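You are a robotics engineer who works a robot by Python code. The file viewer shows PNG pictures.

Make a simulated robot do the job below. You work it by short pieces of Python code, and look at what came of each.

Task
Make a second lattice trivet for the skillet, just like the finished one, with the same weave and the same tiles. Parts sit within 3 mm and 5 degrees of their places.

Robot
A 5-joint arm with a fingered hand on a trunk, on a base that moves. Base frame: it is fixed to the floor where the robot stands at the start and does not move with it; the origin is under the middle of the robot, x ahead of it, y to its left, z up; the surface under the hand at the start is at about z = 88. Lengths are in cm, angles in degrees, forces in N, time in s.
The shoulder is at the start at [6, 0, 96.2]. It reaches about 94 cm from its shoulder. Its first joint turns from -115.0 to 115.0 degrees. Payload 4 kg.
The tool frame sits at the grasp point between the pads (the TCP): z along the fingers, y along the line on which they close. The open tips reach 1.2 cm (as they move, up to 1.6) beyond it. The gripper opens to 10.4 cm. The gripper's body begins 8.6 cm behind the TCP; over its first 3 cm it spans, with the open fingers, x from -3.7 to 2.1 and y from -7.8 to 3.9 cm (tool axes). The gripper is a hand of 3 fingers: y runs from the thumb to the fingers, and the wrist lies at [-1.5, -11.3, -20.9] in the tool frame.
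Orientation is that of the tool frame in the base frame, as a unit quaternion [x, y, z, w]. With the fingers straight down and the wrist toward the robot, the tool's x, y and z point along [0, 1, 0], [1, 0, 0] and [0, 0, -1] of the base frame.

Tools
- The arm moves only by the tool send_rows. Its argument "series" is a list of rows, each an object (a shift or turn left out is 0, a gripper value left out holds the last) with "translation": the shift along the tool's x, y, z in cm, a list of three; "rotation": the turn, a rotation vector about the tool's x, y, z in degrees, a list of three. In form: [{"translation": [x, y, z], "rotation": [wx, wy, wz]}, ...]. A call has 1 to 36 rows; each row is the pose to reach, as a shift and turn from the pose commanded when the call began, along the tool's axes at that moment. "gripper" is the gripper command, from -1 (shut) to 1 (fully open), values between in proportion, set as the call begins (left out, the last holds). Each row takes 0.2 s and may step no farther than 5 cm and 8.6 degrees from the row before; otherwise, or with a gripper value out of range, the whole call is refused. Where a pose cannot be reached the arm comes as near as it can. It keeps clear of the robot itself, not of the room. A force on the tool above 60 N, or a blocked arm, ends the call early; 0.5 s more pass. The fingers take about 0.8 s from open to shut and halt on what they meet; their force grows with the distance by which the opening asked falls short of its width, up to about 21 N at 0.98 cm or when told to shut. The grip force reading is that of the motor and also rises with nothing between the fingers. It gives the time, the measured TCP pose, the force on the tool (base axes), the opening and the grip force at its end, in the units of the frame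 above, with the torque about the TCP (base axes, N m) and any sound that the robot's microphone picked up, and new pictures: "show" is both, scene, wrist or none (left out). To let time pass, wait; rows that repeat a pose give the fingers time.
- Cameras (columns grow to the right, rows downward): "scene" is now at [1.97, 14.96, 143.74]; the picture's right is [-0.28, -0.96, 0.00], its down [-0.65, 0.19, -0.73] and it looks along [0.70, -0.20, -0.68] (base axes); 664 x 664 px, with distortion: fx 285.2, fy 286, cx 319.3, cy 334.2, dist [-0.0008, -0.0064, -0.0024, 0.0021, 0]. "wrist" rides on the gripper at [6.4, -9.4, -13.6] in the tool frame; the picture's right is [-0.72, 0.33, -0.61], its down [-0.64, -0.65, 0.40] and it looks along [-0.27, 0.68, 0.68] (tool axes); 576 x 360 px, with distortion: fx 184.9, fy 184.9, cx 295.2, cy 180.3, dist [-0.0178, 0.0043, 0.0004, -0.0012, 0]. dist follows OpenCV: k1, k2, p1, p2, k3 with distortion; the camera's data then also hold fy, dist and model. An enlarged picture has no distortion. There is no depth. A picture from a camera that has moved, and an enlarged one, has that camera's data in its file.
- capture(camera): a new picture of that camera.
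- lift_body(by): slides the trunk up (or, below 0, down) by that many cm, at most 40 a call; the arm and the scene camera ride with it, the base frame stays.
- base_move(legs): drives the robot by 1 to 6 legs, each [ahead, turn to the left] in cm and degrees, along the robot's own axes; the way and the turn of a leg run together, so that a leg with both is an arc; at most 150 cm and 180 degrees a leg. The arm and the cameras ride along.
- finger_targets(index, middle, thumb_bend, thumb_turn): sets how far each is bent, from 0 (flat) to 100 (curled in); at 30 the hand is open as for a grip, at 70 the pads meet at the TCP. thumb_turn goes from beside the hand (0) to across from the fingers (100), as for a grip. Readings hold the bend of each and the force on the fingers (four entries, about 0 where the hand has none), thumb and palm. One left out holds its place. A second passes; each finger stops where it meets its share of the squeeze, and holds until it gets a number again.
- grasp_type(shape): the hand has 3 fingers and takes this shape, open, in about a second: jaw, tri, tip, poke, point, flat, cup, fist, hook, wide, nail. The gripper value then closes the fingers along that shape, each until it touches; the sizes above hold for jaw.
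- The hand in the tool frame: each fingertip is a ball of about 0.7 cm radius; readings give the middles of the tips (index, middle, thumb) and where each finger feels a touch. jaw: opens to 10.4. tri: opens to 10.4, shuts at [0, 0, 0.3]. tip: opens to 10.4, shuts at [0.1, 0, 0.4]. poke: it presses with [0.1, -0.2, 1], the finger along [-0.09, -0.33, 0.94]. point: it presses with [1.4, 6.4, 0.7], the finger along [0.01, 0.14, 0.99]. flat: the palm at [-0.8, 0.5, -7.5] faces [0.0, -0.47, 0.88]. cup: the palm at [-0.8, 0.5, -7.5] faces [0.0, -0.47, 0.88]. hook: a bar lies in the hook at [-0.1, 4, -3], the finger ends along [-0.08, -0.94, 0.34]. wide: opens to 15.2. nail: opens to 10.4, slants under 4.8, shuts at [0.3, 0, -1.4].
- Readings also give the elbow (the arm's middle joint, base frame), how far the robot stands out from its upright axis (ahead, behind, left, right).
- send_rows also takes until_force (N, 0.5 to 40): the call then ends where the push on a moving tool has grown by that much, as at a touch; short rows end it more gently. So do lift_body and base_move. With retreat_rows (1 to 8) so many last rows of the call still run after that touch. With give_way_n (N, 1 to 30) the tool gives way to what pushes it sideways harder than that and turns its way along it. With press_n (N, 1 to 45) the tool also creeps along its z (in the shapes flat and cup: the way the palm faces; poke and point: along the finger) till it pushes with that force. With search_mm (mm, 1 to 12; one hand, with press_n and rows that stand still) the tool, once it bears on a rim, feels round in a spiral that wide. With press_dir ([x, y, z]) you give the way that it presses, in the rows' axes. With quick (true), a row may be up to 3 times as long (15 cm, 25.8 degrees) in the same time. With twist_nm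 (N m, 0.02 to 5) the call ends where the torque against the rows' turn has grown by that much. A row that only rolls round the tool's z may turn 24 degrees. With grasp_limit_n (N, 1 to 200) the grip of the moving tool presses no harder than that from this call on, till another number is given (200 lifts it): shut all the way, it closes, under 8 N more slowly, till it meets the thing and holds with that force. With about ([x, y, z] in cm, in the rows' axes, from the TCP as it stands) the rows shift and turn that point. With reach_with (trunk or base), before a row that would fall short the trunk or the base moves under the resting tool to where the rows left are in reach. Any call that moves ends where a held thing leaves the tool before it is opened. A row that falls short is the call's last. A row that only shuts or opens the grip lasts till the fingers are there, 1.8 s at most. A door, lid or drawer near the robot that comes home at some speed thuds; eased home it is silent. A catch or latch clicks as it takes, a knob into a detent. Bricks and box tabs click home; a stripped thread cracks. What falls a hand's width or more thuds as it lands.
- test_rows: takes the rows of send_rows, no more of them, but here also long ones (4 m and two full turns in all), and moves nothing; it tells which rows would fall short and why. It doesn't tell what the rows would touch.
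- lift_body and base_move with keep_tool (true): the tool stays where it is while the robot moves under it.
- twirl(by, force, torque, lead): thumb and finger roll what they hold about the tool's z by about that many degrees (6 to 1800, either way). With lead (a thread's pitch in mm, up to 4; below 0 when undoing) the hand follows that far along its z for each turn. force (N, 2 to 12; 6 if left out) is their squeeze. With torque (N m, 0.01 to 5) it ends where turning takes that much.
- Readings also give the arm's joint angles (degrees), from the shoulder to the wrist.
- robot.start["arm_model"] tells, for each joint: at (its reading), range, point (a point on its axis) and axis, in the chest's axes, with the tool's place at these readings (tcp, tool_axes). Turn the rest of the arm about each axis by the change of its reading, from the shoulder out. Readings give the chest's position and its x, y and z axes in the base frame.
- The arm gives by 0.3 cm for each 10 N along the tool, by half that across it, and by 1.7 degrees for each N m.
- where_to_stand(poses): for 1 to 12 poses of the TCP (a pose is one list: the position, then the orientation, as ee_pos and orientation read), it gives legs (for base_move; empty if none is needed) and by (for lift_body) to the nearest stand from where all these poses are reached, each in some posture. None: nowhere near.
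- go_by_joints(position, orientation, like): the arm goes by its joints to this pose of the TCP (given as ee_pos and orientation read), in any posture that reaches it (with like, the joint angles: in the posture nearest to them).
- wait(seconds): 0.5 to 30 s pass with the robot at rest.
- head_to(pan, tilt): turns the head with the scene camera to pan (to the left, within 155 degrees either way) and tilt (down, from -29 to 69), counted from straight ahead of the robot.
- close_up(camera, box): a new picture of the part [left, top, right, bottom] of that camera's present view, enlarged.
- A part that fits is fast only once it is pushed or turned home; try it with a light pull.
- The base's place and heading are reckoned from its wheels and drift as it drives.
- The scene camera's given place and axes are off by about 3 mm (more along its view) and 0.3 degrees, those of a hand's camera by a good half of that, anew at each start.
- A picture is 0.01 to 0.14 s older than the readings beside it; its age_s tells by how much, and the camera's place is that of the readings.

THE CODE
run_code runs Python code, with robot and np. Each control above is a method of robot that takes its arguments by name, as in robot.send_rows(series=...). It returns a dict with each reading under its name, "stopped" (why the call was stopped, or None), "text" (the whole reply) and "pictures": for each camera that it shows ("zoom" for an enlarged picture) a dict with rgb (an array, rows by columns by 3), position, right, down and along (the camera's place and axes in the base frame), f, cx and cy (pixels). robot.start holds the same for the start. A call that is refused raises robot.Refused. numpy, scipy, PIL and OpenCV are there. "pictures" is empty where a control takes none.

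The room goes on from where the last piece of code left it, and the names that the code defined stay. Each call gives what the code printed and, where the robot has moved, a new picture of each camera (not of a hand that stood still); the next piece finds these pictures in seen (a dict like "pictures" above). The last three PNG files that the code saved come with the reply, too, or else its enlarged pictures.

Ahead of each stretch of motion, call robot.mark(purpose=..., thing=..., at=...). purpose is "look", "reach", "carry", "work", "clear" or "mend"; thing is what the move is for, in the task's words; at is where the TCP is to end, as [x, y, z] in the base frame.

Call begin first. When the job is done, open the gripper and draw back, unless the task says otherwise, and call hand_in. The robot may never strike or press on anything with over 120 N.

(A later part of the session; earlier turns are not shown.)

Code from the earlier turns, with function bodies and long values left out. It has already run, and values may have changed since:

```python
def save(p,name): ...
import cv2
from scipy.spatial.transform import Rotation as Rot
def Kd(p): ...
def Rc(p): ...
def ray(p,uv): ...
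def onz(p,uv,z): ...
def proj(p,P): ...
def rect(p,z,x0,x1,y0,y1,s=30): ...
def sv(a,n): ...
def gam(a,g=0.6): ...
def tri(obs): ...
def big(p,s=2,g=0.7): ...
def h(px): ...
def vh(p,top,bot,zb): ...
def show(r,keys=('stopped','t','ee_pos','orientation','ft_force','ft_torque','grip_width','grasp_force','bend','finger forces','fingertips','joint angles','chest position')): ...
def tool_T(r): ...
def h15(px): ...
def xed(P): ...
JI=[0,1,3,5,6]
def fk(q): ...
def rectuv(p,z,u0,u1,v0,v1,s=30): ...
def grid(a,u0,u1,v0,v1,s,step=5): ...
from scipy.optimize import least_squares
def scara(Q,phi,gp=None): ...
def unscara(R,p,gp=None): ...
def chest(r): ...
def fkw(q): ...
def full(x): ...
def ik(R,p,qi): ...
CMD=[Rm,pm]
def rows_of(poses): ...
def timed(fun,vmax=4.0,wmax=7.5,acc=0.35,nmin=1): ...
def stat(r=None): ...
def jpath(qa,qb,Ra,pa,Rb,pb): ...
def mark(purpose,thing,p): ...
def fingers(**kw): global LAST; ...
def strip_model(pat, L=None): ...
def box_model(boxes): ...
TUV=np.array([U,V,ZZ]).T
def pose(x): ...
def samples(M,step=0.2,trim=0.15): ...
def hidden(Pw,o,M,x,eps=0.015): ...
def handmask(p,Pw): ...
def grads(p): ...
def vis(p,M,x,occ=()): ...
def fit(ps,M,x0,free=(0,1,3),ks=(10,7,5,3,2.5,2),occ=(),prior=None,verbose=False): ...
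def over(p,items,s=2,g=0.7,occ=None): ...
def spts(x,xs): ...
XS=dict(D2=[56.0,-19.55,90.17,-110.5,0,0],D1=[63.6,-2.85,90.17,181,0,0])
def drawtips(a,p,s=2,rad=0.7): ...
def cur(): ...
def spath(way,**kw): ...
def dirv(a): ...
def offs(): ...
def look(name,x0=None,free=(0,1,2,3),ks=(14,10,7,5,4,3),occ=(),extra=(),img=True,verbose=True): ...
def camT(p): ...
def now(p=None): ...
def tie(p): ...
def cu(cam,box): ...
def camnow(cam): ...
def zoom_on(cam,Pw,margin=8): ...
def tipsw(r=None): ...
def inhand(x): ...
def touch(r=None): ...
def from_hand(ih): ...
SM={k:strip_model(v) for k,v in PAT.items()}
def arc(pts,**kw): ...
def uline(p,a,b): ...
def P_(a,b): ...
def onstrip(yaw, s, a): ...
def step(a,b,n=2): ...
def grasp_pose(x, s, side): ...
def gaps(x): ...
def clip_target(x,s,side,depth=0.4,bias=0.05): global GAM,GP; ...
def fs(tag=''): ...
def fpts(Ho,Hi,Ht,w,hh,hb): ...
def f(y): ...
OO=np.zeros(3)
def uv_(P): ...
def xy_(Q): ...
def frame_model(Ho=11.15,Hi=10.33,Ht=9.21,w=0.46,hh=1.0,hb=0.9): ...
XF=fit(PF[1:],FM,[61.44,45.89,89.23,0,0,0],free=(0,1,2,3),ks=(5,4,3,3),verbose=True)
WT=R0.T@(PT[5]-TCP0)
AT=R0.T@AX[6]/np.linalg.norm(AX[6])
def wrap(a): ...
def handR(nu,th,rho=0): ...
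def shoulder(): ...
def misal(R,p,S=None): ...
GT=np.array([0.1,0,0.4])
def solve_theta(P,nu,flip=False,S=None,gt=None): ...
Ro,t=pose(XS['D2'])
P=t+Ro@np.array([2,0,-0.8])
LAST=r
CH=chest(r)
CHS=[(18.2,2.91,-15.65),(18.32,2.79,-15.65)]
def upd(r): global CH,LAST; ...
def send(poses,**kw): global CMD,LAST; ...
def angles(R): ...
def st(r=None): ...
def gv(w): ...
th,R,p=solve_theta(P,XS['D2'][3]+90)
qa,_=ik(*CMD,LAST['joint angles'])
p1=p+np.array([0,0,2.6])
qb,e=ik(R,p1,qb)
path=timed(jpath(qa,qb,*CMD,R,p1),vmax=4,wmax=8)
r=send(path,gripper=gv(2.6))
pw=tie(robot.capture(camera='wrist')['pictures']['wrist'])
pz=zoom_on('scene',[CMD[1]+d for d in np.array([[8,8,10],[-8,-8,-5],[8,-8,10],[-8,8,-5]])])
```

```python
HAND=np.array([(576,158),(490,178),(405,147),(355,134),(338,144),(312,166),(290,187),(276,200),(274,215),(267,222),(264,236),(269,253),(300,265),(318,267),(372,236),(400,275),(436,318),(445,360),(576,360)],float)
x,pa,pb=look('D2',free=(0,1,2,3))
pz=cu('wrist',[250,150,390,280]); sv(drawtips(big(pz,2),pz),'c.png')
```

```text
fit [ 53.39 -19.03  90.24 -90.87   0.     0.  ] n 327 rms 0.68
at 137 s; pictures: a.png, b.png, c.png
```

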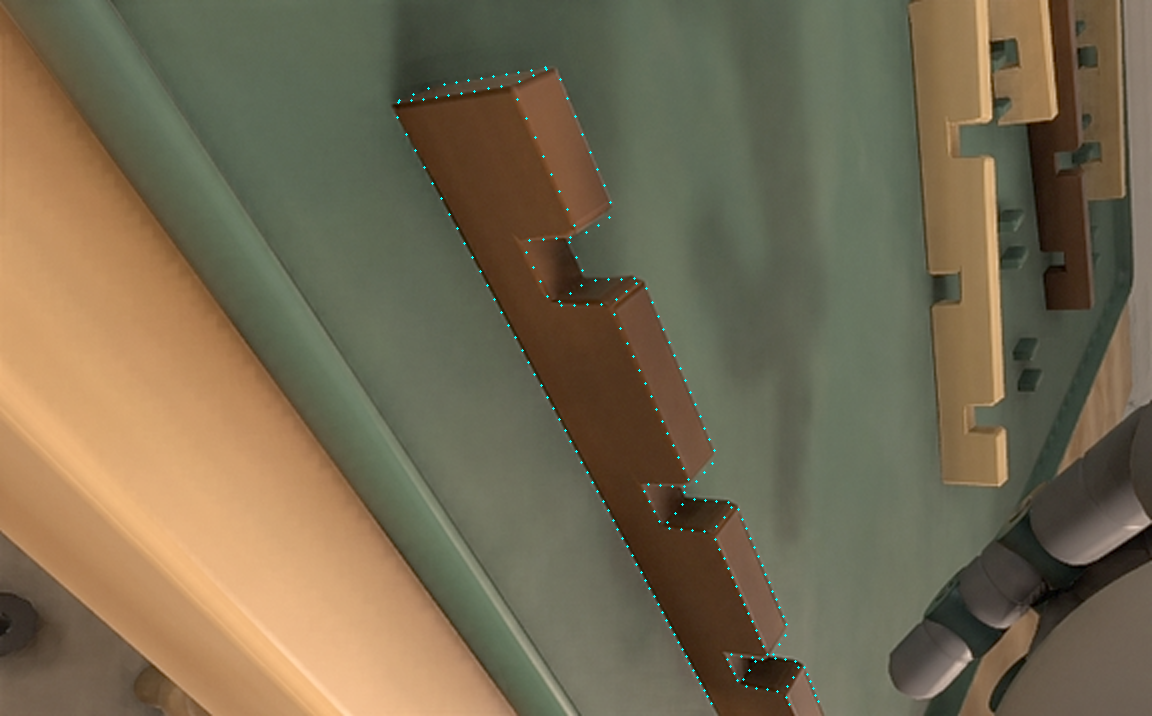

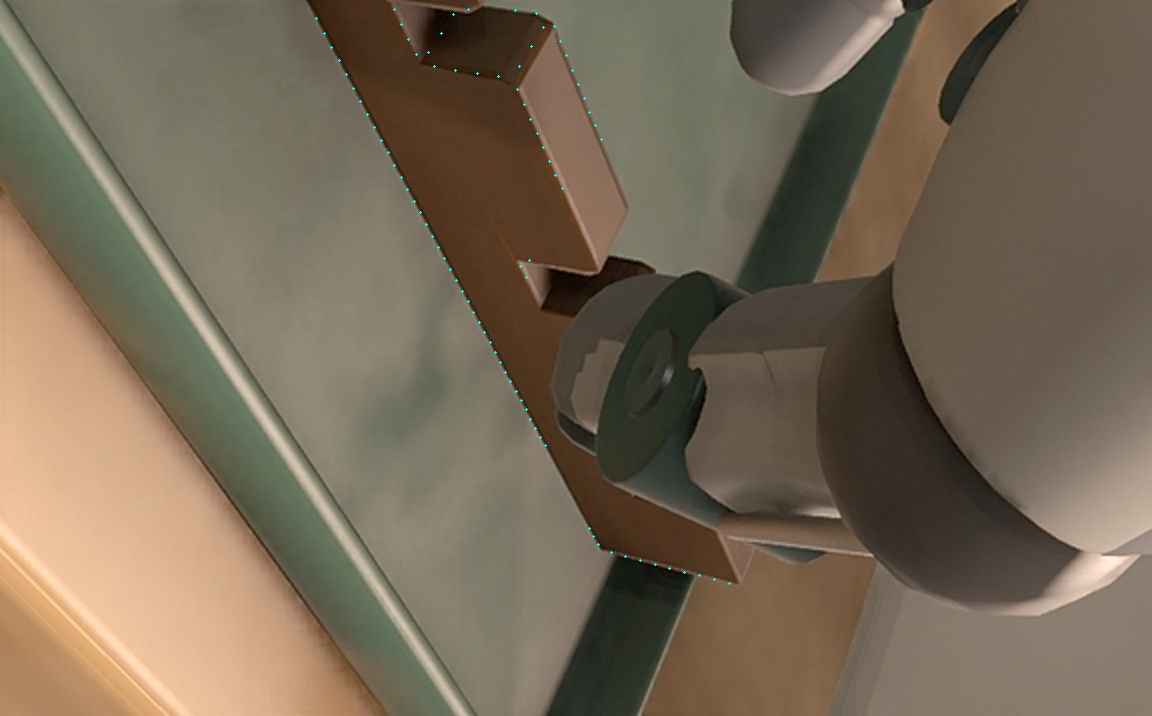

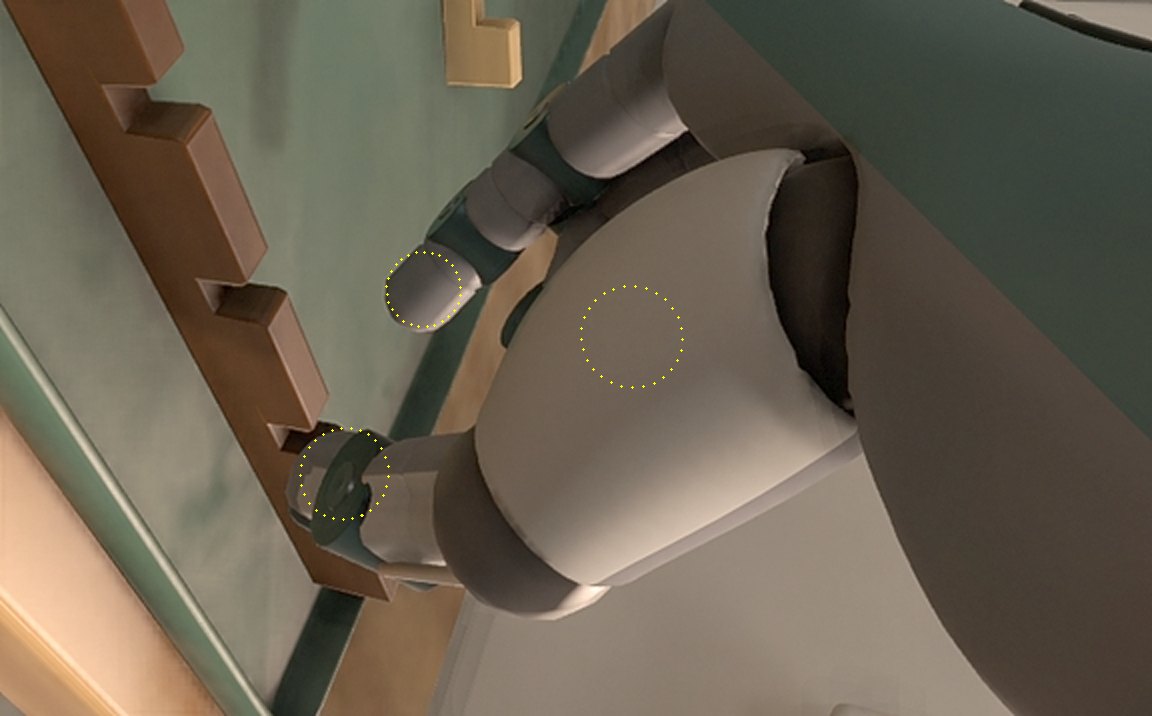

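```python
GT=np.array([0,0,0.35]); XS['D2']=x.copy()
def lin(R1,p1,**kw):
    Ra,pa=CMD; rv=Rot.from_matrix(Ra.T@R1).as_rotvec()
    return timed(lambda s:(Ra@Rot.from_rotvec(rv*s).as_matrix(),pa+(p1-pa)*s),**kw)
Ro,t=pose(x); P=t+Ro@np.array([2,0,-0.87])
th,R,p=solve_theta(P,x[3]+90); print(th,uv_(P))
r=send(lin(R,p,vmax=1.0,acc=0.6),until_force=3); st()
if not r['stopped']:
    r=send([CMD],gripper=-1,grasp_limit_n=10); st()
    r=robot.wait(seconds=0.5); upd(r); st()
    x2,pa,pb=look('D2',free=(0,1,2,3,4,5))
```

```text
38.296601337052785 [ 53.35 -21.03  89.37]
t 138.9 pinch [ 53.27 -21.06  89.53] [-0.98 38.2   0.04] cmd [ 53.35 -21.03  89.37] [-0.87 38.3  -0.  ] F [-0.18  0.26  0.6 ] q [ 40.   39.2 145.4 -55.9 -52.7] chest z 118.79
   w 2.67 gf 0.1 bend [60.0, 93.0, 60.0, 100.0] ff [0.0, 0.1, 0.0, 0.0, 0.0, 0.0] tips [[-0.02, 2.02, 0.45], [-0.88, -0.41, -4.69], [-0.01, -2.07, 0.25]] touch None 
t 140.8 pinch [ 53.28 -21.05  89.53] [-0.98 38.2   0.04] cmd [ 53.35 -21.03  89.37] [-0.87 38.3  -0.  ] F [ 0.05 -0.1   0.19] q [ 40.   39.2 145.4 -55.9 -52.7] chest z 118.79
   w 0.65 gf 10.7 bend [69.0, 97.0, 67.0, 100.0] ff [8.9, 0.1, 0.0, 0.0, 8.9, 0.0] tips [[0.12, 0.73, 0.46], [-0.92, -0.28, -5.33], [-0.02, -1.05, 0.22]] touch [[0.08, 0.25, 0.25], None, [0.03, -0.44, 0.2]] 
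t 141.3 pinch [ 53.28 -21.05  89.53] [-0.98 38.2   0.04] cmd [ 53.35 -21.03  89.37] [-0.87 38.3  -0.  ] F [-0.12 -0.02  0.14] q [ 40.   39.2 145.4 -55.9 -52.7] chest z 118.79
   w 0.65 gf 9.7 bend [69.0, 99.0, 67.0, 100.0] ff [9.0, 0.0, 0.0, 0.0, 8.9, 0.0] tips [[0.12, 0.73, 0.46], [-0.94, -0.31, -5.7], [-0.02, -1.05, 0.22]] touch [[0.08, 0.22, 0.29], None, [-0.09, -0.41, 0.19]] 
fit [ 53.45 -19.04  90.11 -89.53  -0.2   -4.98] n 204 rms 0.66
at 141 s; pictures: scene, wrist, a.png, b.png
```

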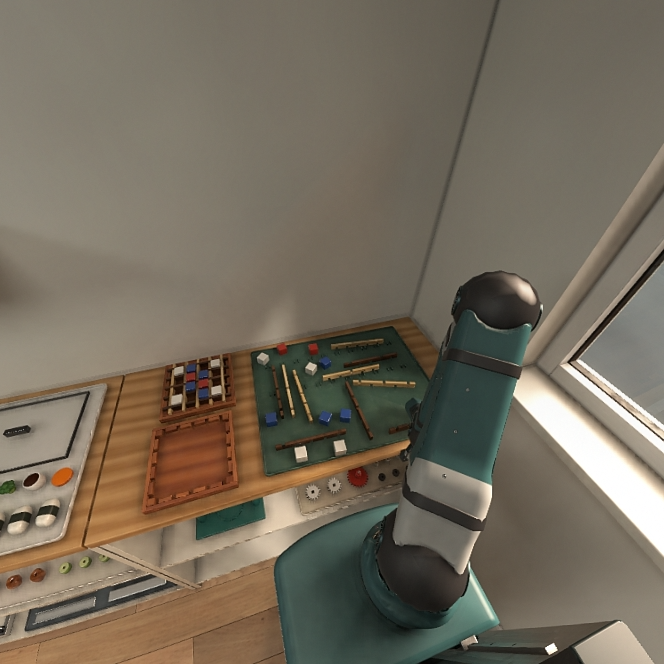

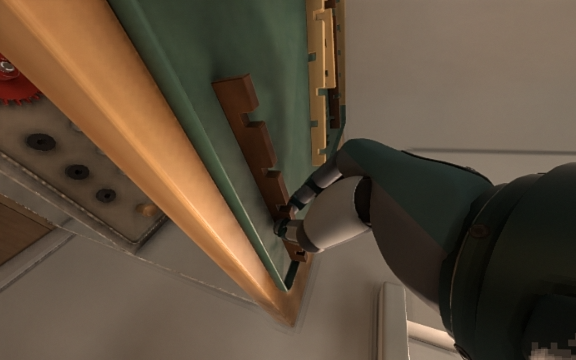

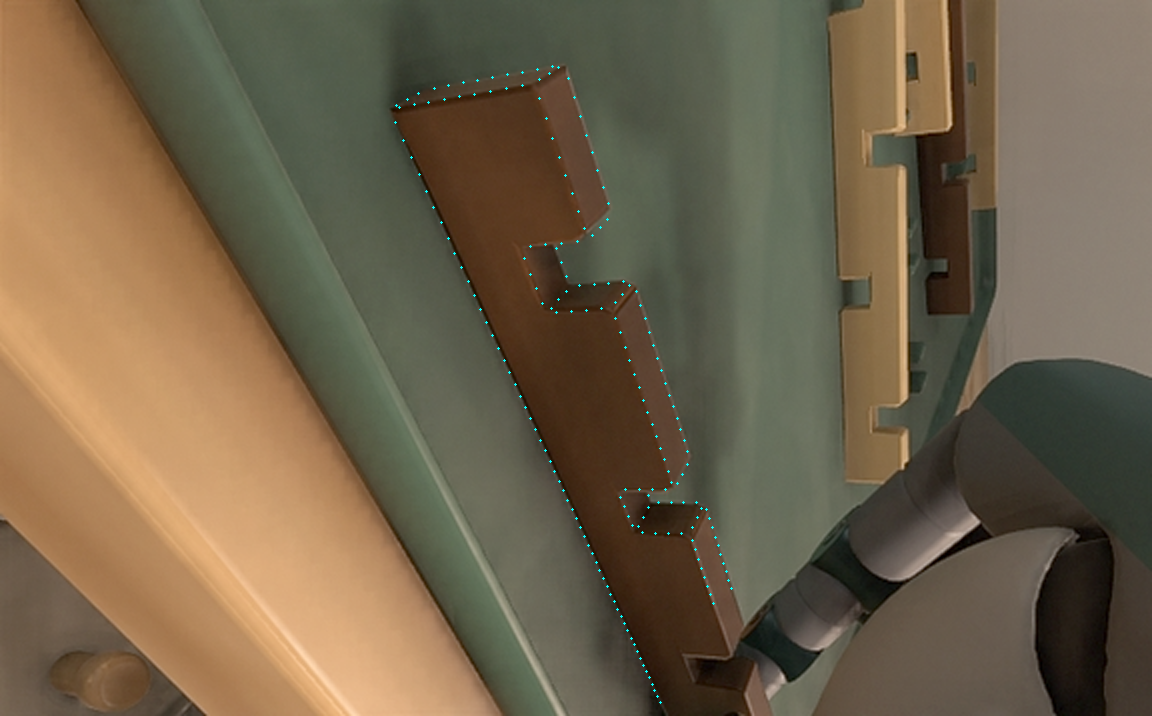

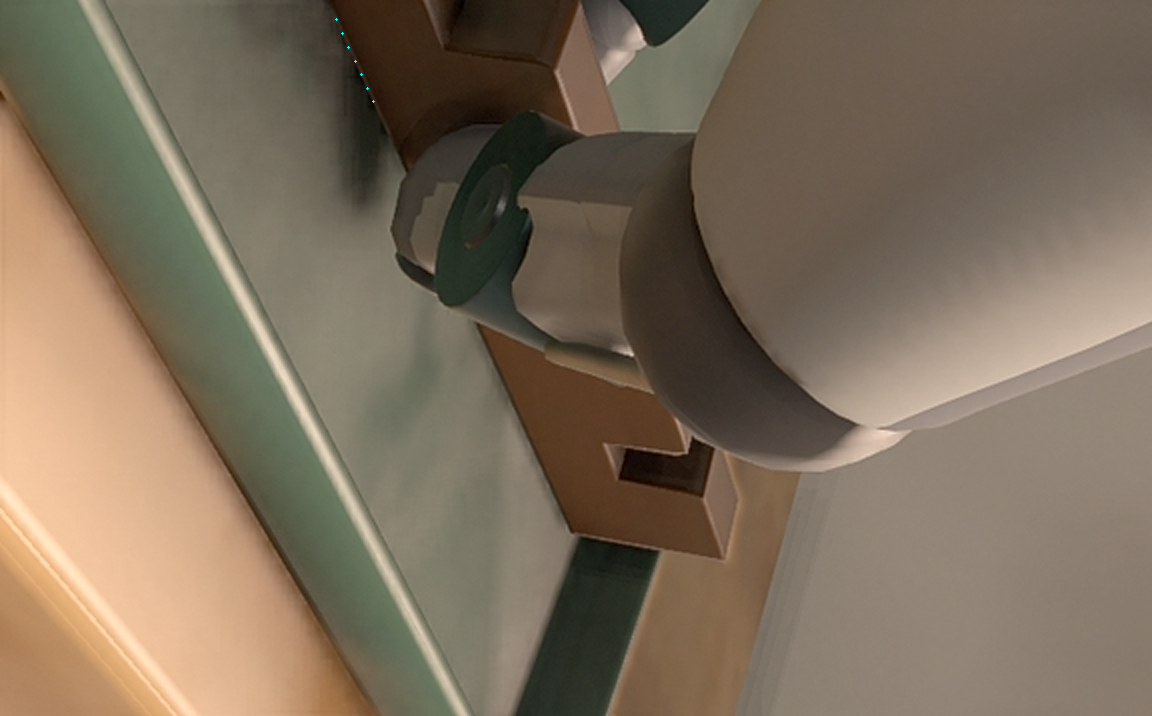

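```python
HANDO=HAND.copy()
HANDC=np.array([(576,158),(490,178),(405,147),(355,134),(338,144),(312,166),(298,186),(289,200),(288,216),(277,218),(272,228),(275,238),(288,244),(300,251),(312,255),(325,251),(372,226),(400,275),(436,318),(445,360),(576,360)],float)
HAND=HANDC
def ihT(x):
    R,p=CMD; Ro,t=pose(x); return R.T@Ro,R.T@(t-p)
def from_ih(ih,T=None):
    R,p=T or CMD; return np.r_[uv_(p+R@ih[1]),Rot.from_matrix(TUV.T@R@ih[0]).as_euler('ZYX',degrees=True)]
x2,pa,pb=look('D2',x2,free=(0,1,2,3,4,5),img=False); IH=ihT(x2)
def lift(by):
    global CMD
    r=robot.lift_body(by=by); upd(r); CMD[1]=CMD[1]+np.array([0,0,by]); return r
mark('carry','dark strip',xy_([57.4,43.9,91]))
r=lift(7); st()
x3,pa,pb=look('D2',from_ih(IH),free=(0,1,2,3,4,5)); IH=ihT(x3)
```

```text
fit [ 53.36 -19.03  90.16 -89.68  -0.29  -3.97] n 307 rms 0.74
t 142.7 pinch [ 53.31 -20.94  96.43] [-0.92 38.17 -0.11] cmd [ 53.35 -21.03  96.37] [-0.87 38.3  -0.  ] F [-0.37  0.21 -0.2 ] q [ 40.   39.9 145.2 -56.3 -52.7] chest z 126.06
   w 0.5 gf 9.5 bend [69.0, 100.0, 68.0, 100.0] ff [8.4, 0.0, 0.1, 0.0, 8.2, 0.0] tips [[0.12, 0.73, 0.46], [-0.92, -0.3, -5.89], [-0.09, -0.97, 0.23]] touch [[0.05, 0.32, 0.41], None, [-0.05, -0.54, 0.27]] 
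fit [ 53.31 -19.02  97.1  -89.49  -1.2   -1.9 ] n 306 rms 0.82
at 143 s; pictures: scene, wrist, a.png, b.png
```

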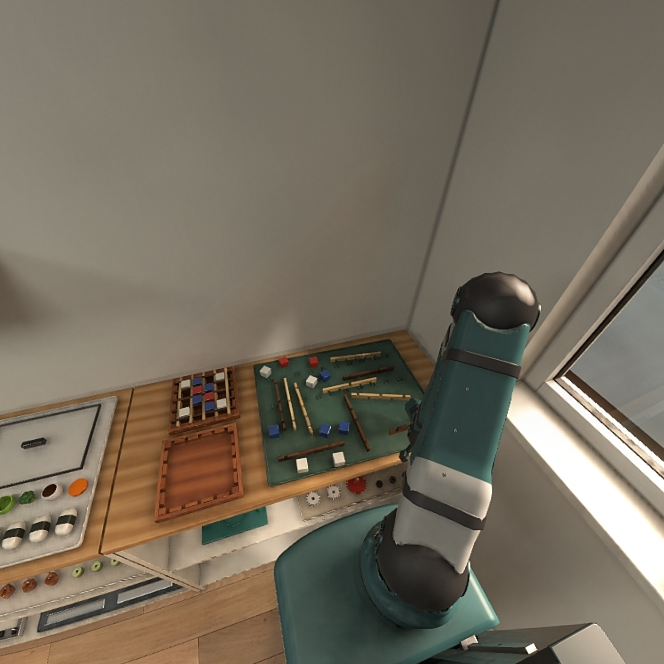

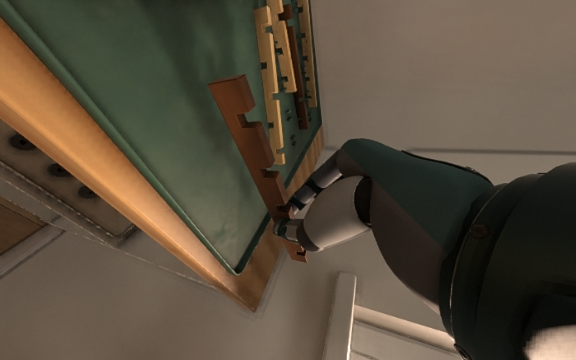

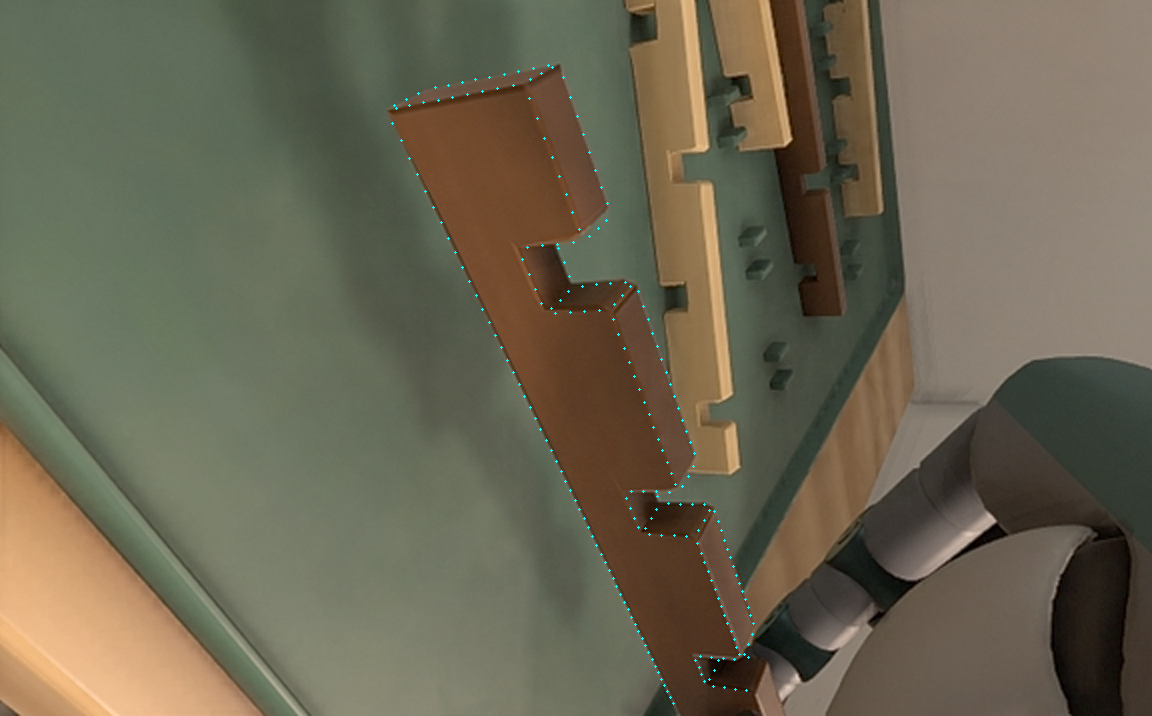

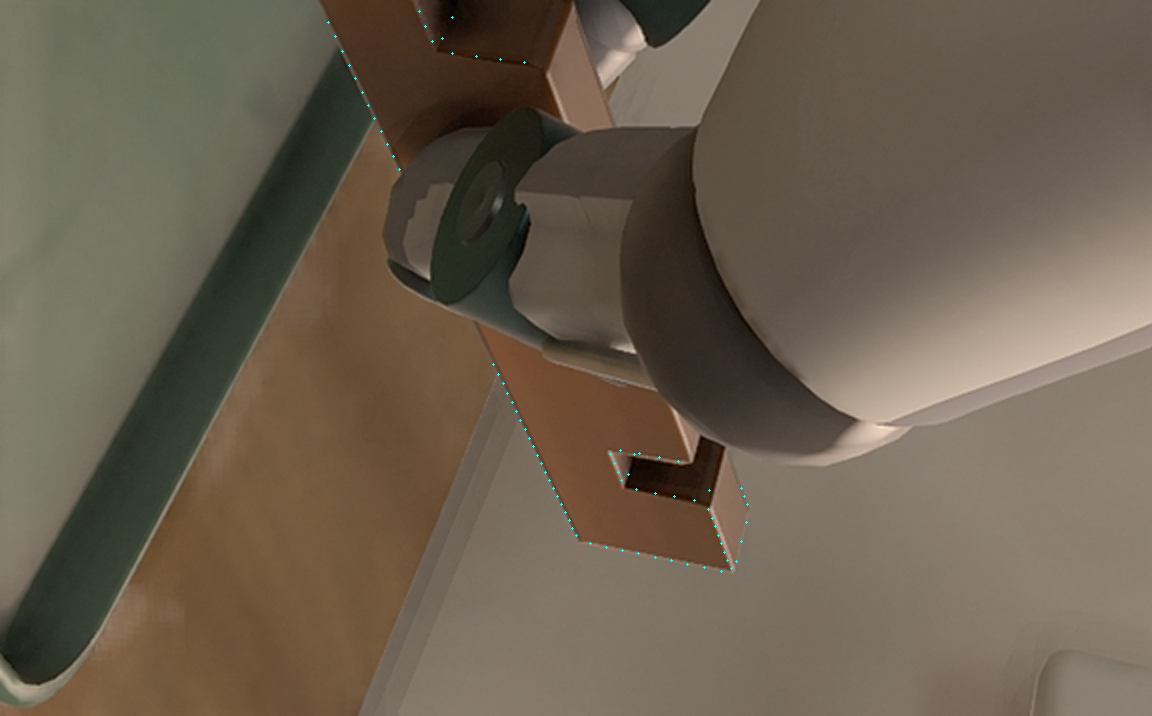

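```python
r=robot.wait(seconds=1.0); upd(r); st()
x4,pa,pb=look('D2',from_ih(IH),free=(0,1,2,3,4,5),img=False)
```

```text
t 143.7 pinch [ 53.31 -20.94  96.46] [-0.92 38.17 -0.11] cmd [ 53.35 -21.03  96.37] [-0.87 38.3  -0.  ] F [ 0.18  0.04 -0.24] q [ 40.   39.9 145.2 -56.3 -52.7] chest z 126.06
   w 0.5 gf 9.9 bend [69.0, 100.0, 68.0, 100.0] ff [8.5, 0.0, 0.1, 0.0, 8.5, 0.0] tips [[0.12, 0.73, 0.46], [-0.92, -0.3, -5.89], [-0.09, -0.97, 0.23]] touch [[0.05, 0.27, 0.46], None, [0.0, -0.49, 0.29]] 
fit [ 53.33 -19.03  97.09 -89.57  -1.21  -2.04] n 308 rms 0.77
at 144 s; pictures: scene, wrist, 313_zoom.png, 314_zoom.png
```

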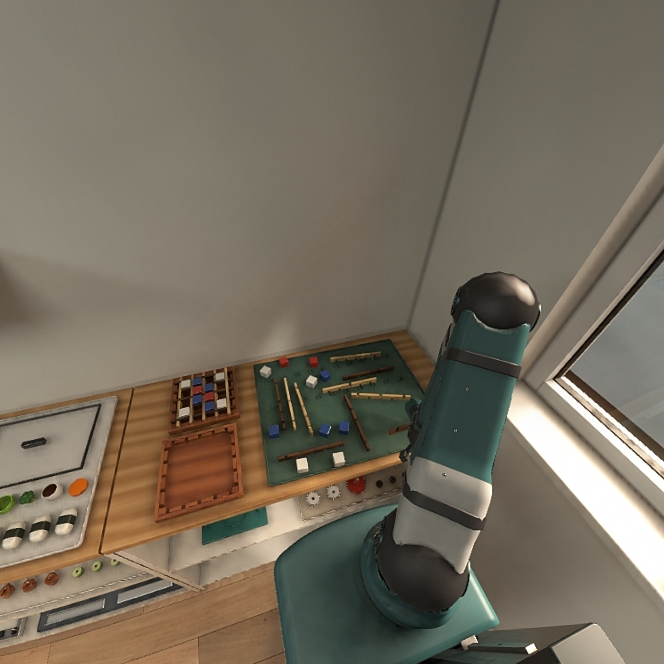

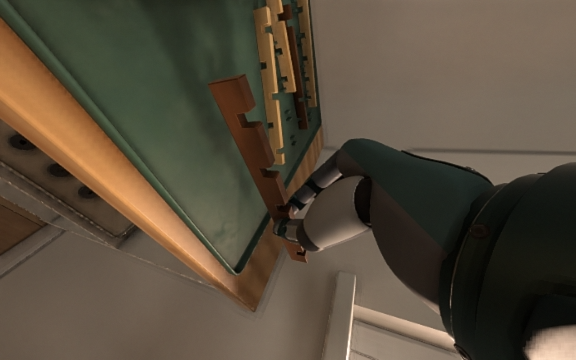

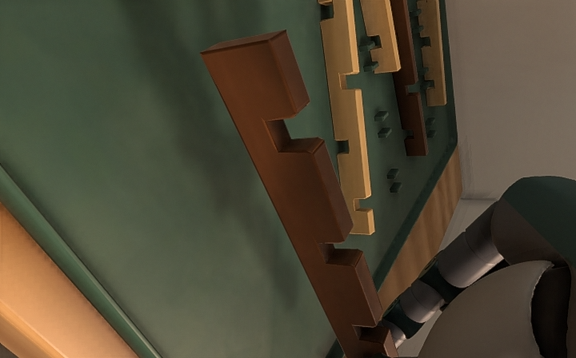

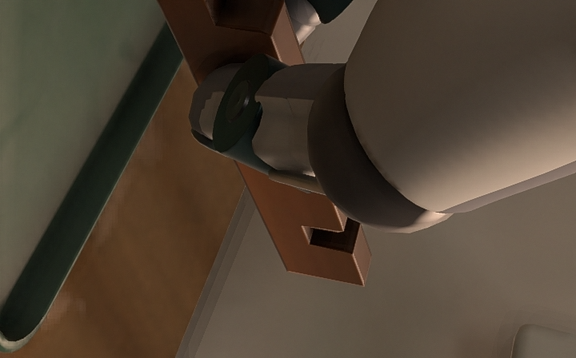

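```python
IH=ihT(x4)
G0={'D1':[62.3,-3.1,90.4,181],'D3':[56.7,13.3,90.4,89],'D5':[80,-15,90.4,89],'D4':[75.8,19.7,90.4,-1],'L3':[75.5,16.2,90.4,178],'L4':[72.3,12.3,90.4,181],'L1':[69,-14.8,90.4,70],'L2':[76.5,-6.3,90.4,89],'L5':[89,-13.3,90.4,82]}
ims=[]
for n,g in G0.items():
    x0=np.r_[g,0,0]; pz=zoom_on('scene',spts(x0,[-11,11]),6)
    best=None
    x=fit([pz],SM[n],x0,free=(0,1,3),ks=(24,18,12,8,5,3),verbose=False); x=fit([pz],SM[n],x,free=(0,1,3),ks=(4,3),verbose=True)
    XS[n]=x; ims.append(cv2.resize(over(pz,[(SM[n],x)]),(664,664),interpolation=cv2.INTER_AREA))
sv(np.vstack([np.hstack(ims[0:2]),np.hstack(ims[2:4])]),'a.png'); sv(np.vstack([np.hstack(ims[4:6]),np.hstack(ims[6:8])]),'b.png'); sv(ims[8],'c.png')
```

```text
fit [ 62.49  -2.95  90.4  180.16   0.     0.  ] n 401 rms 0.72
fit [56.9  13.54 90.4  87.76  0.    0.  ] n 379 rms 0.58
fit [ 79.88 -15.11  90.4   88.29   0.     0.  ] n 400 rms 0.50
fit [76.32 19.7  90.4  -1.88  0.    0.  ] n 449 rms 0.47
fit [ 75.66  16.32  90.4  177.4    0.     0.  ] n 393 rms 0.90
fit [ 72.29  12.41  90.4  181.87   0.     0.  ] n 410 rms 0.57
fit [ 68.93 -14.77  90.4   70.69   0.     0.  ] n 409 rms 0.75
fit [76.57 -6.23 90.4  88.19  0.    0.  ] n 394 rms 0.67
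fit [ 88.94 -13.5   90.4   82.48   0.     0.  ] n 385 rms 0.73
at 144 s; pictures: a.png, b.png, c.png
```

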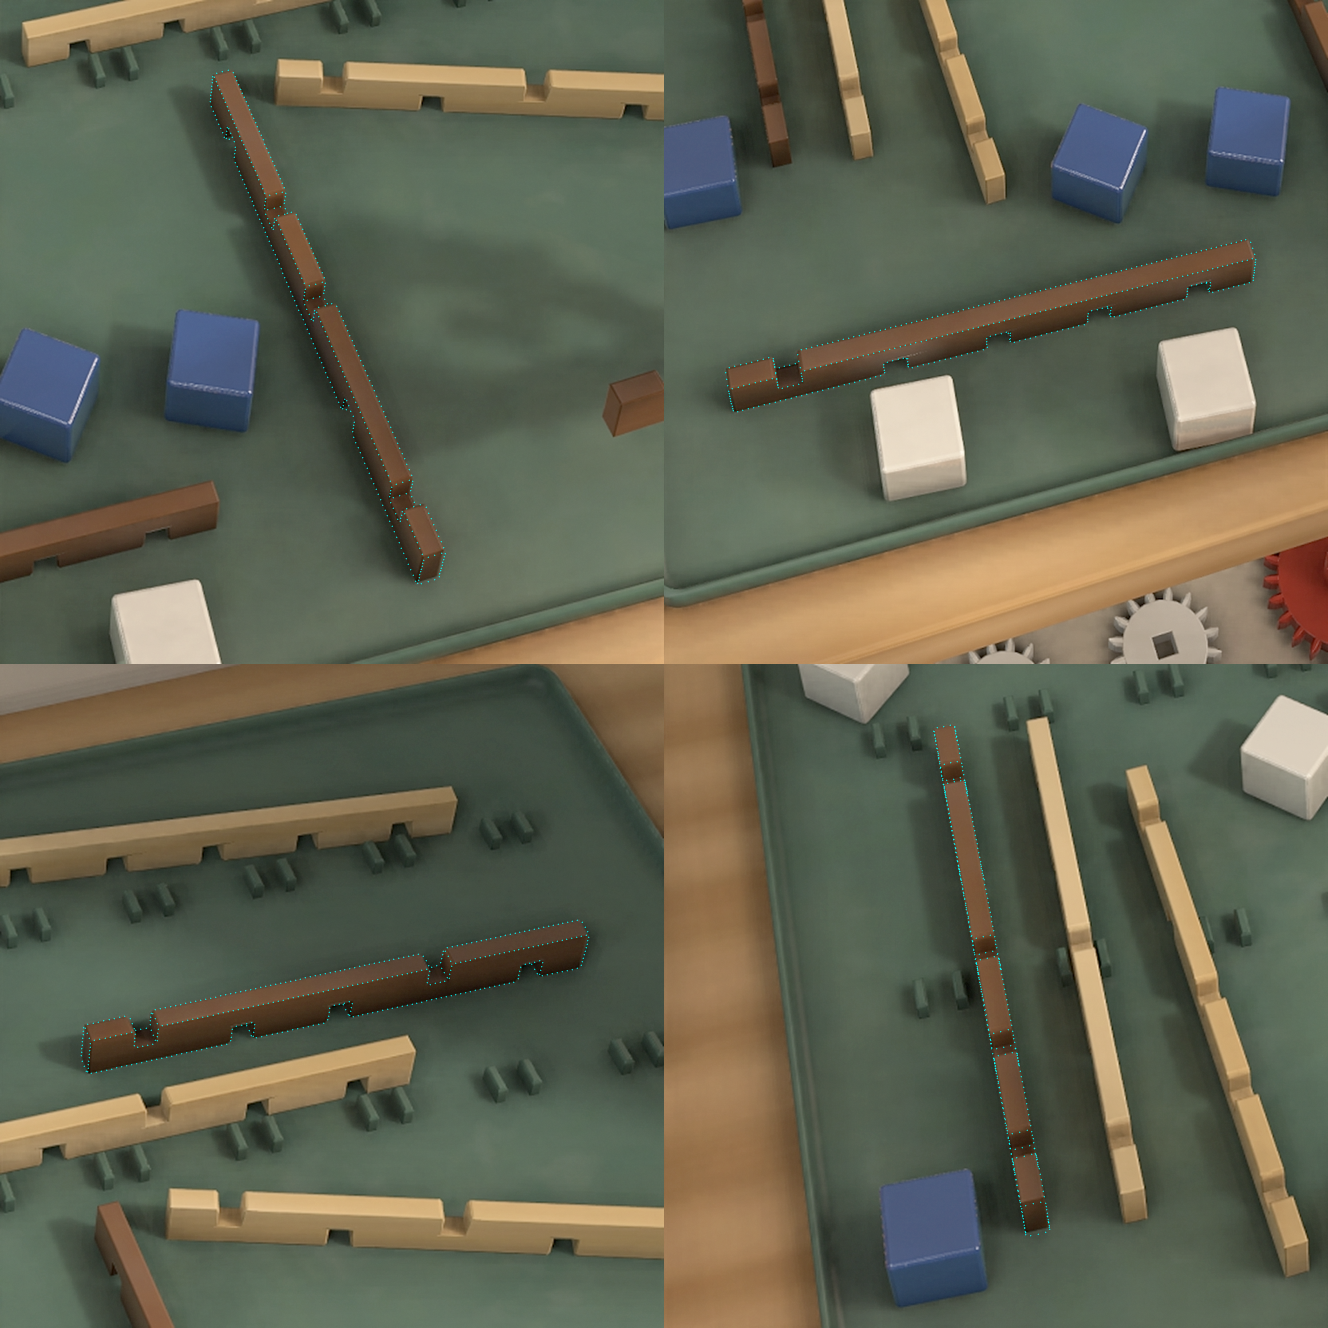

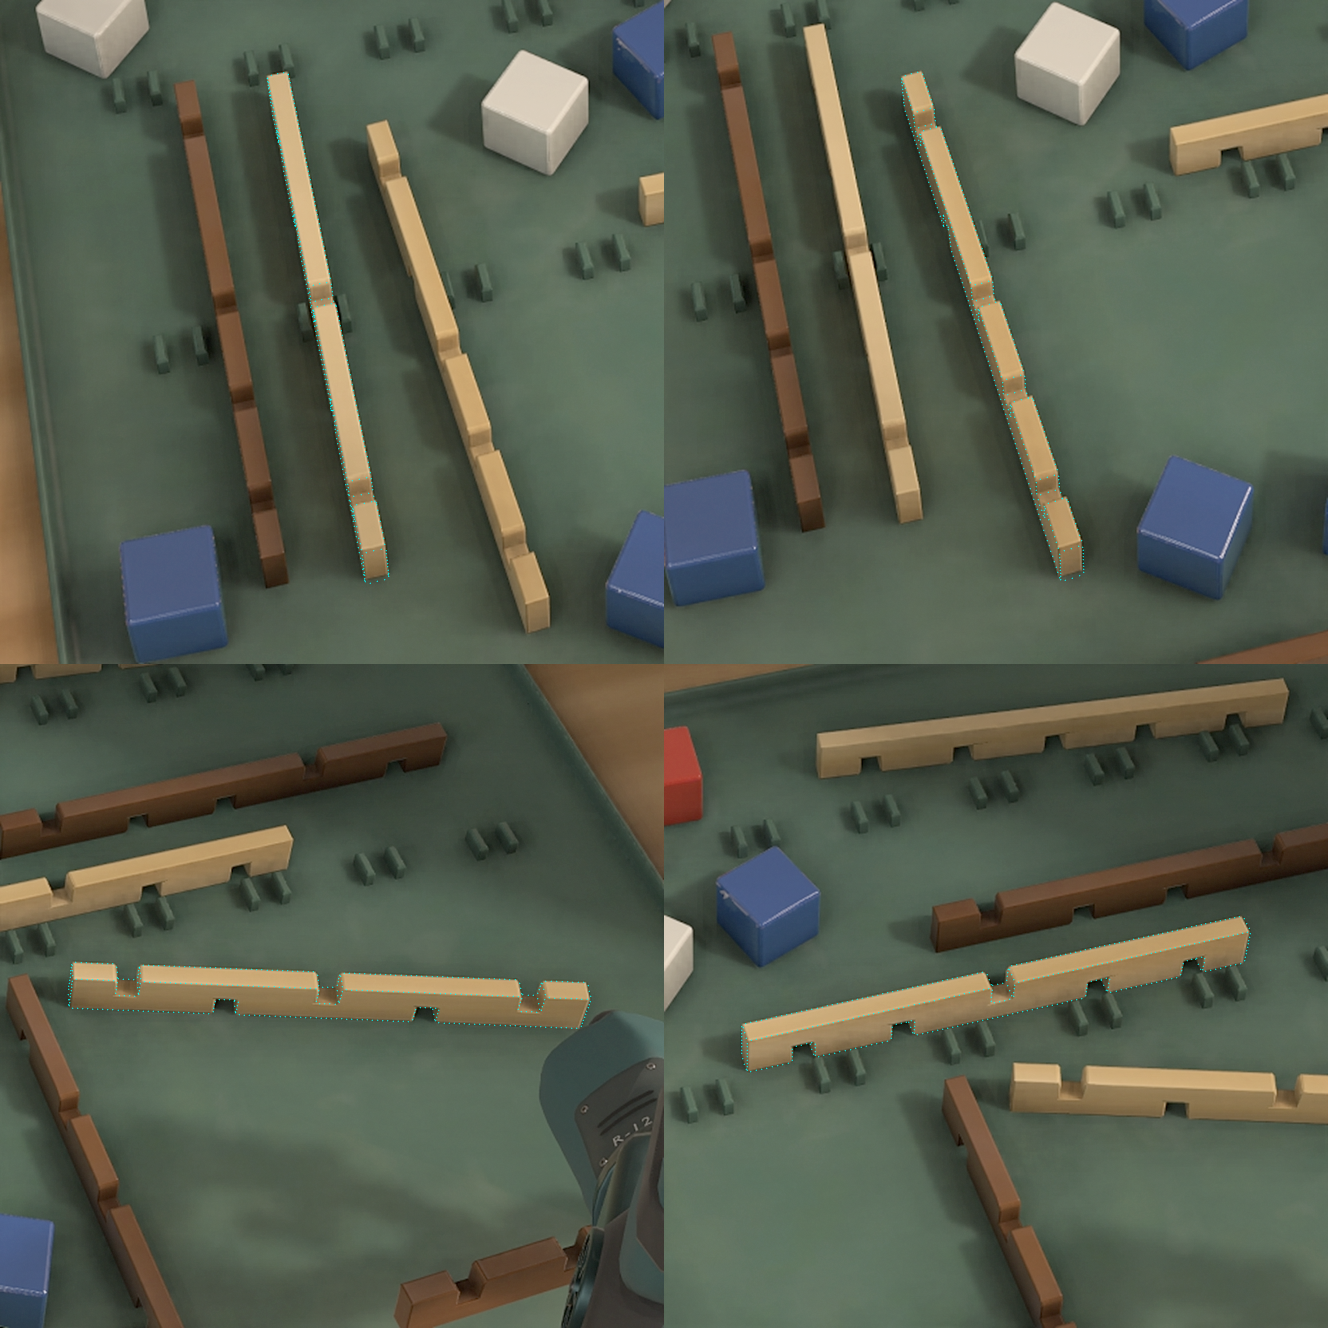

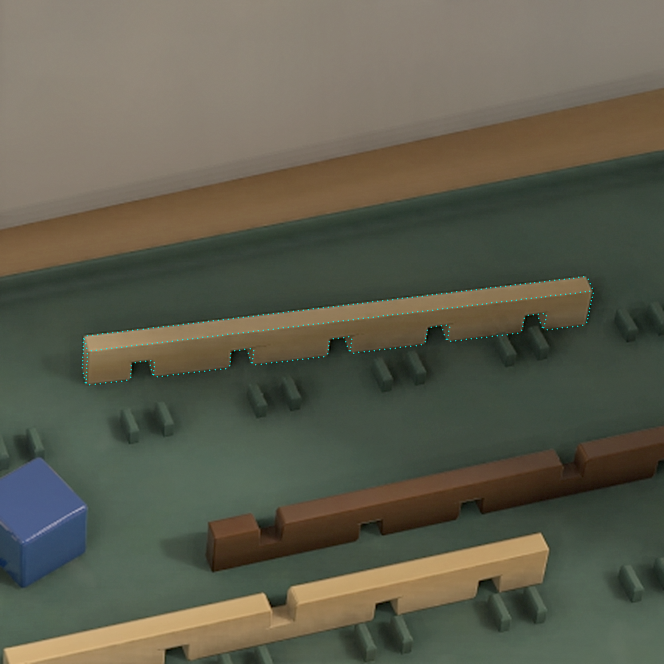

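```python
mark('look','floor to the left',CMD[1])
r=robot.head_to(pan=95,tilt=55); upd(r)
pl=r['pictures']['scene']; sv(big(pl,2),'a.png'); sv(grid(gam(rectuv(pl,0,-80,70,-20,200,5)),-80,70,-20,200,5,20),'b.png')
```

```text
at 146 s; pictures: scene, wrist, a.png, b.png
```

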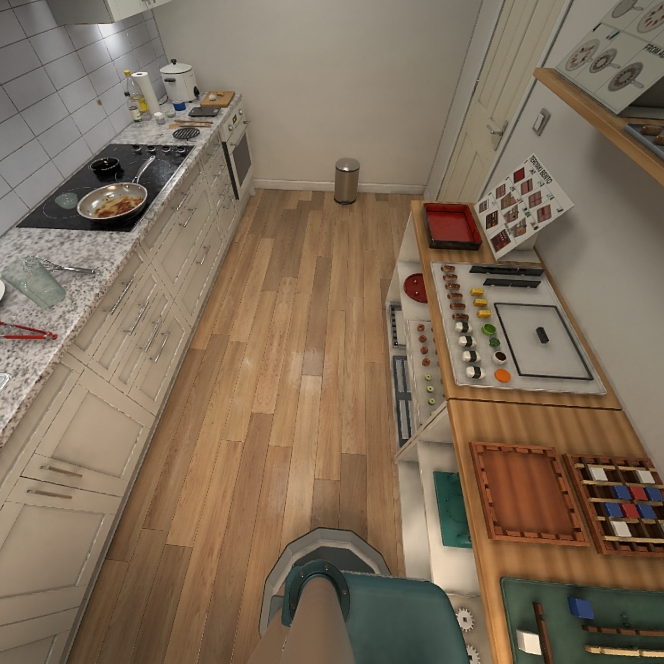

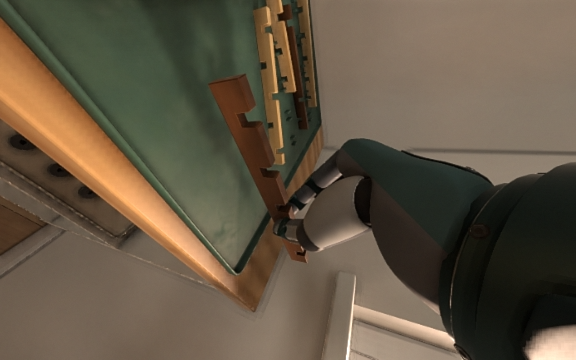

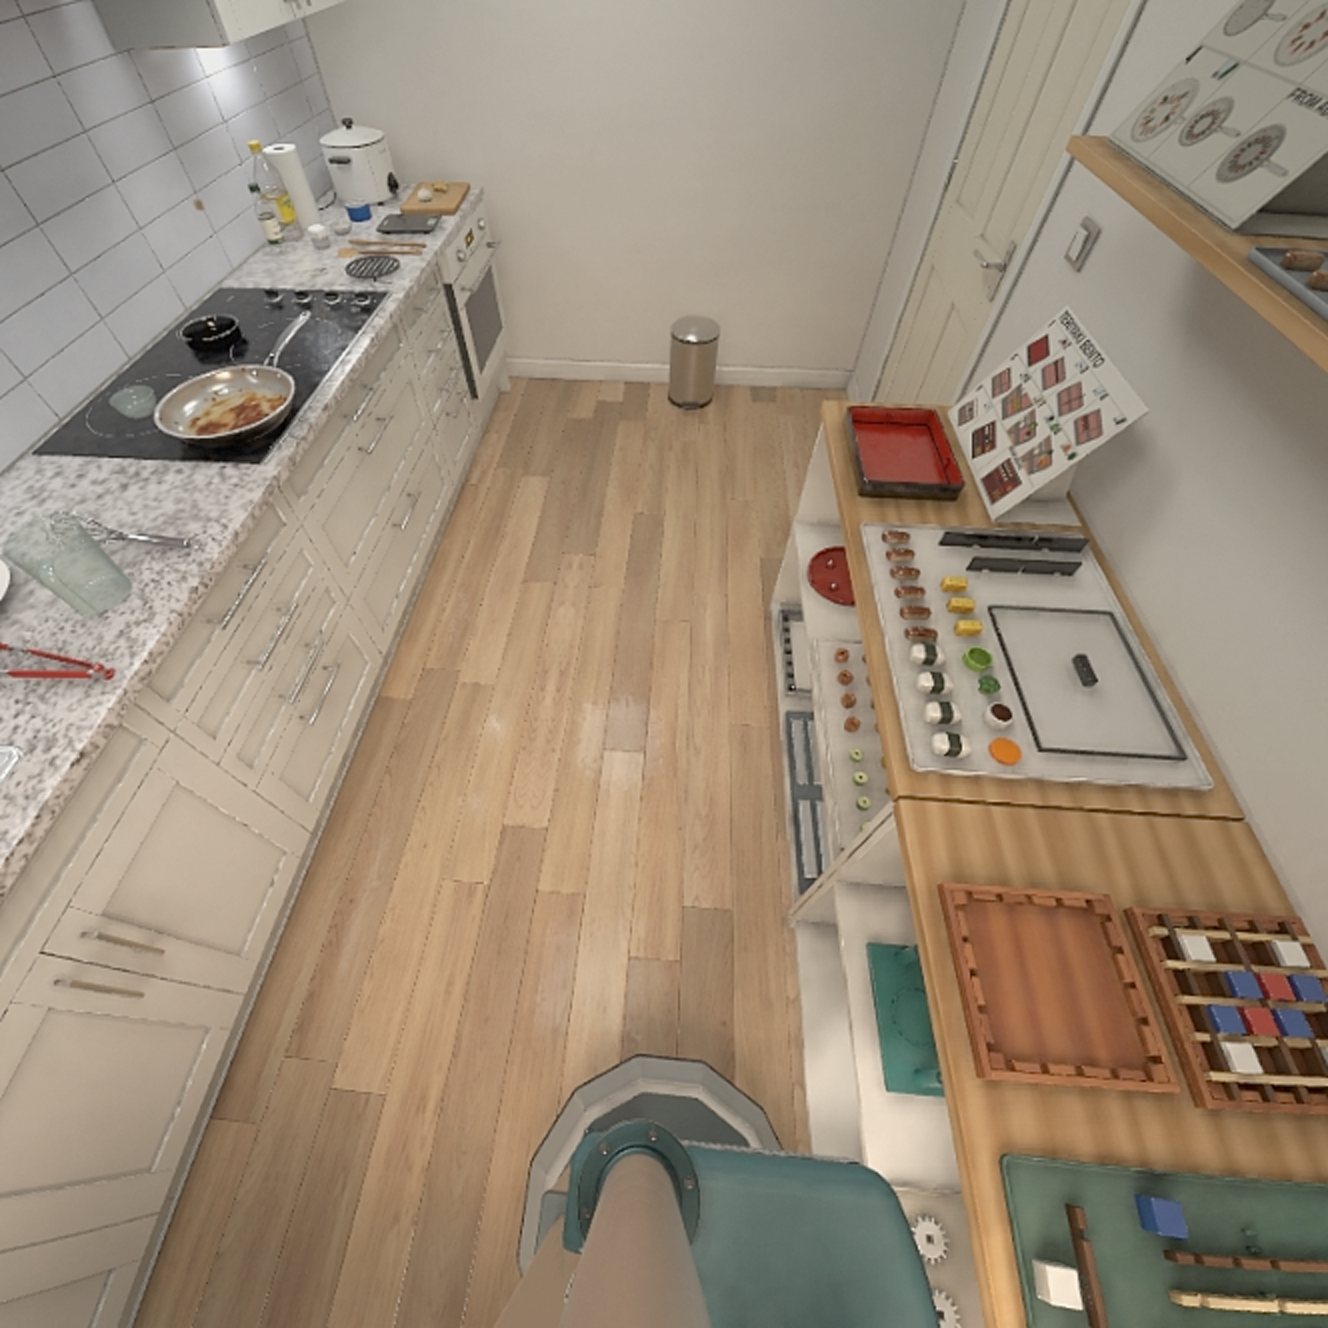

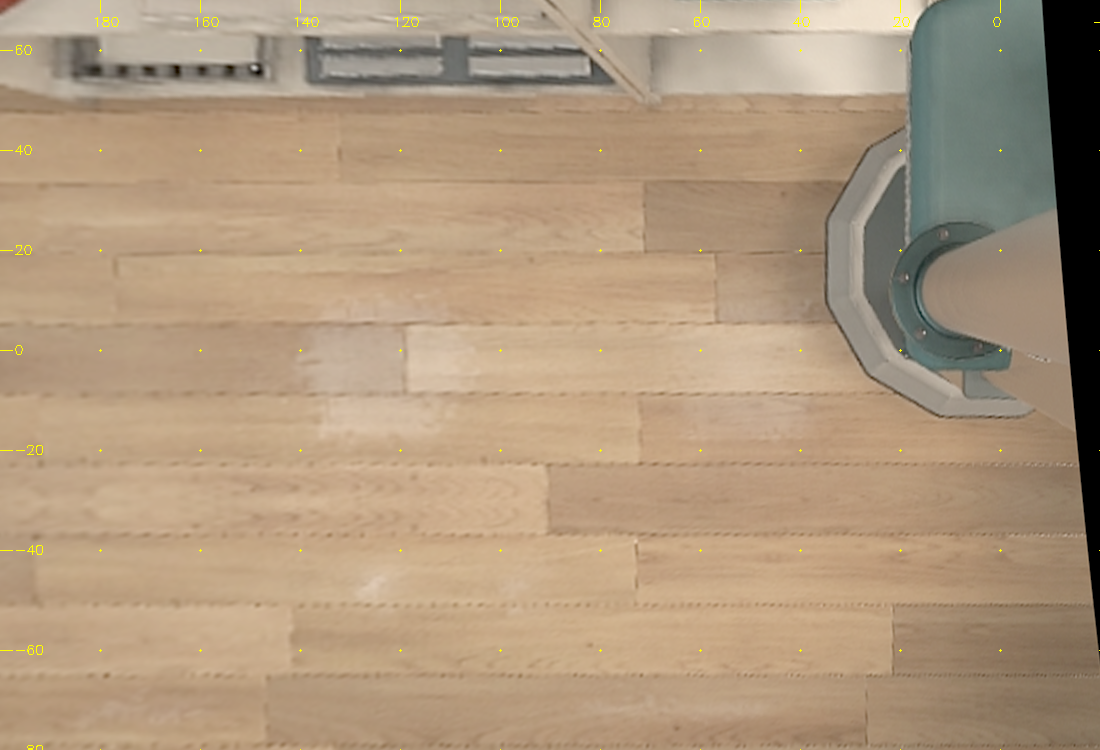

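```python
def base_uv(r=None):
    # centre u,v and heading in the table frame, from the averaged chest readings
    c=uv_(CH[1]); hx=TUV.T@CH[0][:,0]; return np.array([c[0],c[1],np.degrees(np.arctan2(hx[1],hx[0]))])
def sim_legs(b,legs):
    b=np.array(b,float); tr=[b.copy()]
    for d,a in legs:
        for k in range(60):
            hm=np.radians(b[2]+a/120); b[0]+=d/60*np.cos(hm); b[1]+=d/60*np.sin(hm); b[2]+=a/60; tr.append(b.copy())
    return np.array(tr)
def slot(name,dz=0,xf=None):
    xf=XF if xf is None else xf; Rf,tf=pose(xf); i=int(name[1])
    loc,yaw=(([(i-3)*4,0,2+dz],-90) if name[0]=='D' else ([0,-(i-3)*4,2+dz],0))
    return np.r_[uv_(tf+Rf@np.array(loc,float)),xf[3]+yaw,0,0]
def hand_for(x,ih):
    Ro,t=pose(x); R=Ro@ih[0].T; return R,t-R@ih[1]
def stand_v(R,p,ush,flip=False):
    w=uv_(p+R@WT); a=TUV.T@R@AT; return w[1]-(w[0]-ush)*a[1]/a[0]
def legs_to(tu,tv,th,lane=10.5):
    b=base_uv(); out=[]
    # along the lane, forwards (heading +90 or -90); reverse arc in, forward arc out
    hl=90 if tv>b[1] else -90
    def mk(y): return [[y[0],hl-b[2]],[y[1],0],[y[2],th-hl]]
    def f(y):
        T=sim_legs(b,mk(y)); return [T[60,0]-lane,T[-1,0]-tu,T[-1,1]-tv]
    s=least_squares(f,[-5,50,5]); return np.round(mk(s.x),2).tolist()
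Rp,pp=hand_for(slot('D2'),IH); print(angles(Rp),uv_(pp),base_uv())
vs=stand_v(Rp,pp,23.0); print('v_sh',vs)
legs=legs_to(17.0,vs,0); print(legs); T=sim_legs(base_uv(),legs); print(T[::12].round(1).tolist())
```

```text
[-1.28 37.05 -2.01] [57.45 44.09 90.78] [16.91  7.55 -0.35]
v_sh 74.12752631062685
[[-10.05, 90.35], [66.45, 0.0], [10.21, -90.0]]
[[16.9, 7.6, -0.3], [14.9, 7.3, 17.7], [13.1, 6.3, 35.8], [11.7, 4.9, 53.9], [10.8, 3.2, 71.9], [10.5, 1.2, 90.0], [10.5, 14.5, 90.0], [10.5, 27.8, 90.0], [10.5, 41.0, 90.0], [10.5, 54.3, 90.0], [10.5, 67.6, 90.0], [10.8, 69.6, 72.0], [11.7, 71.5, 54.0], [13.2, 72.9, 36.0], [15.0, 73.8, 18.0], [17.0, 74.1, 0.0]]
at 146 s; pictures: none, as the robot has not moved
```

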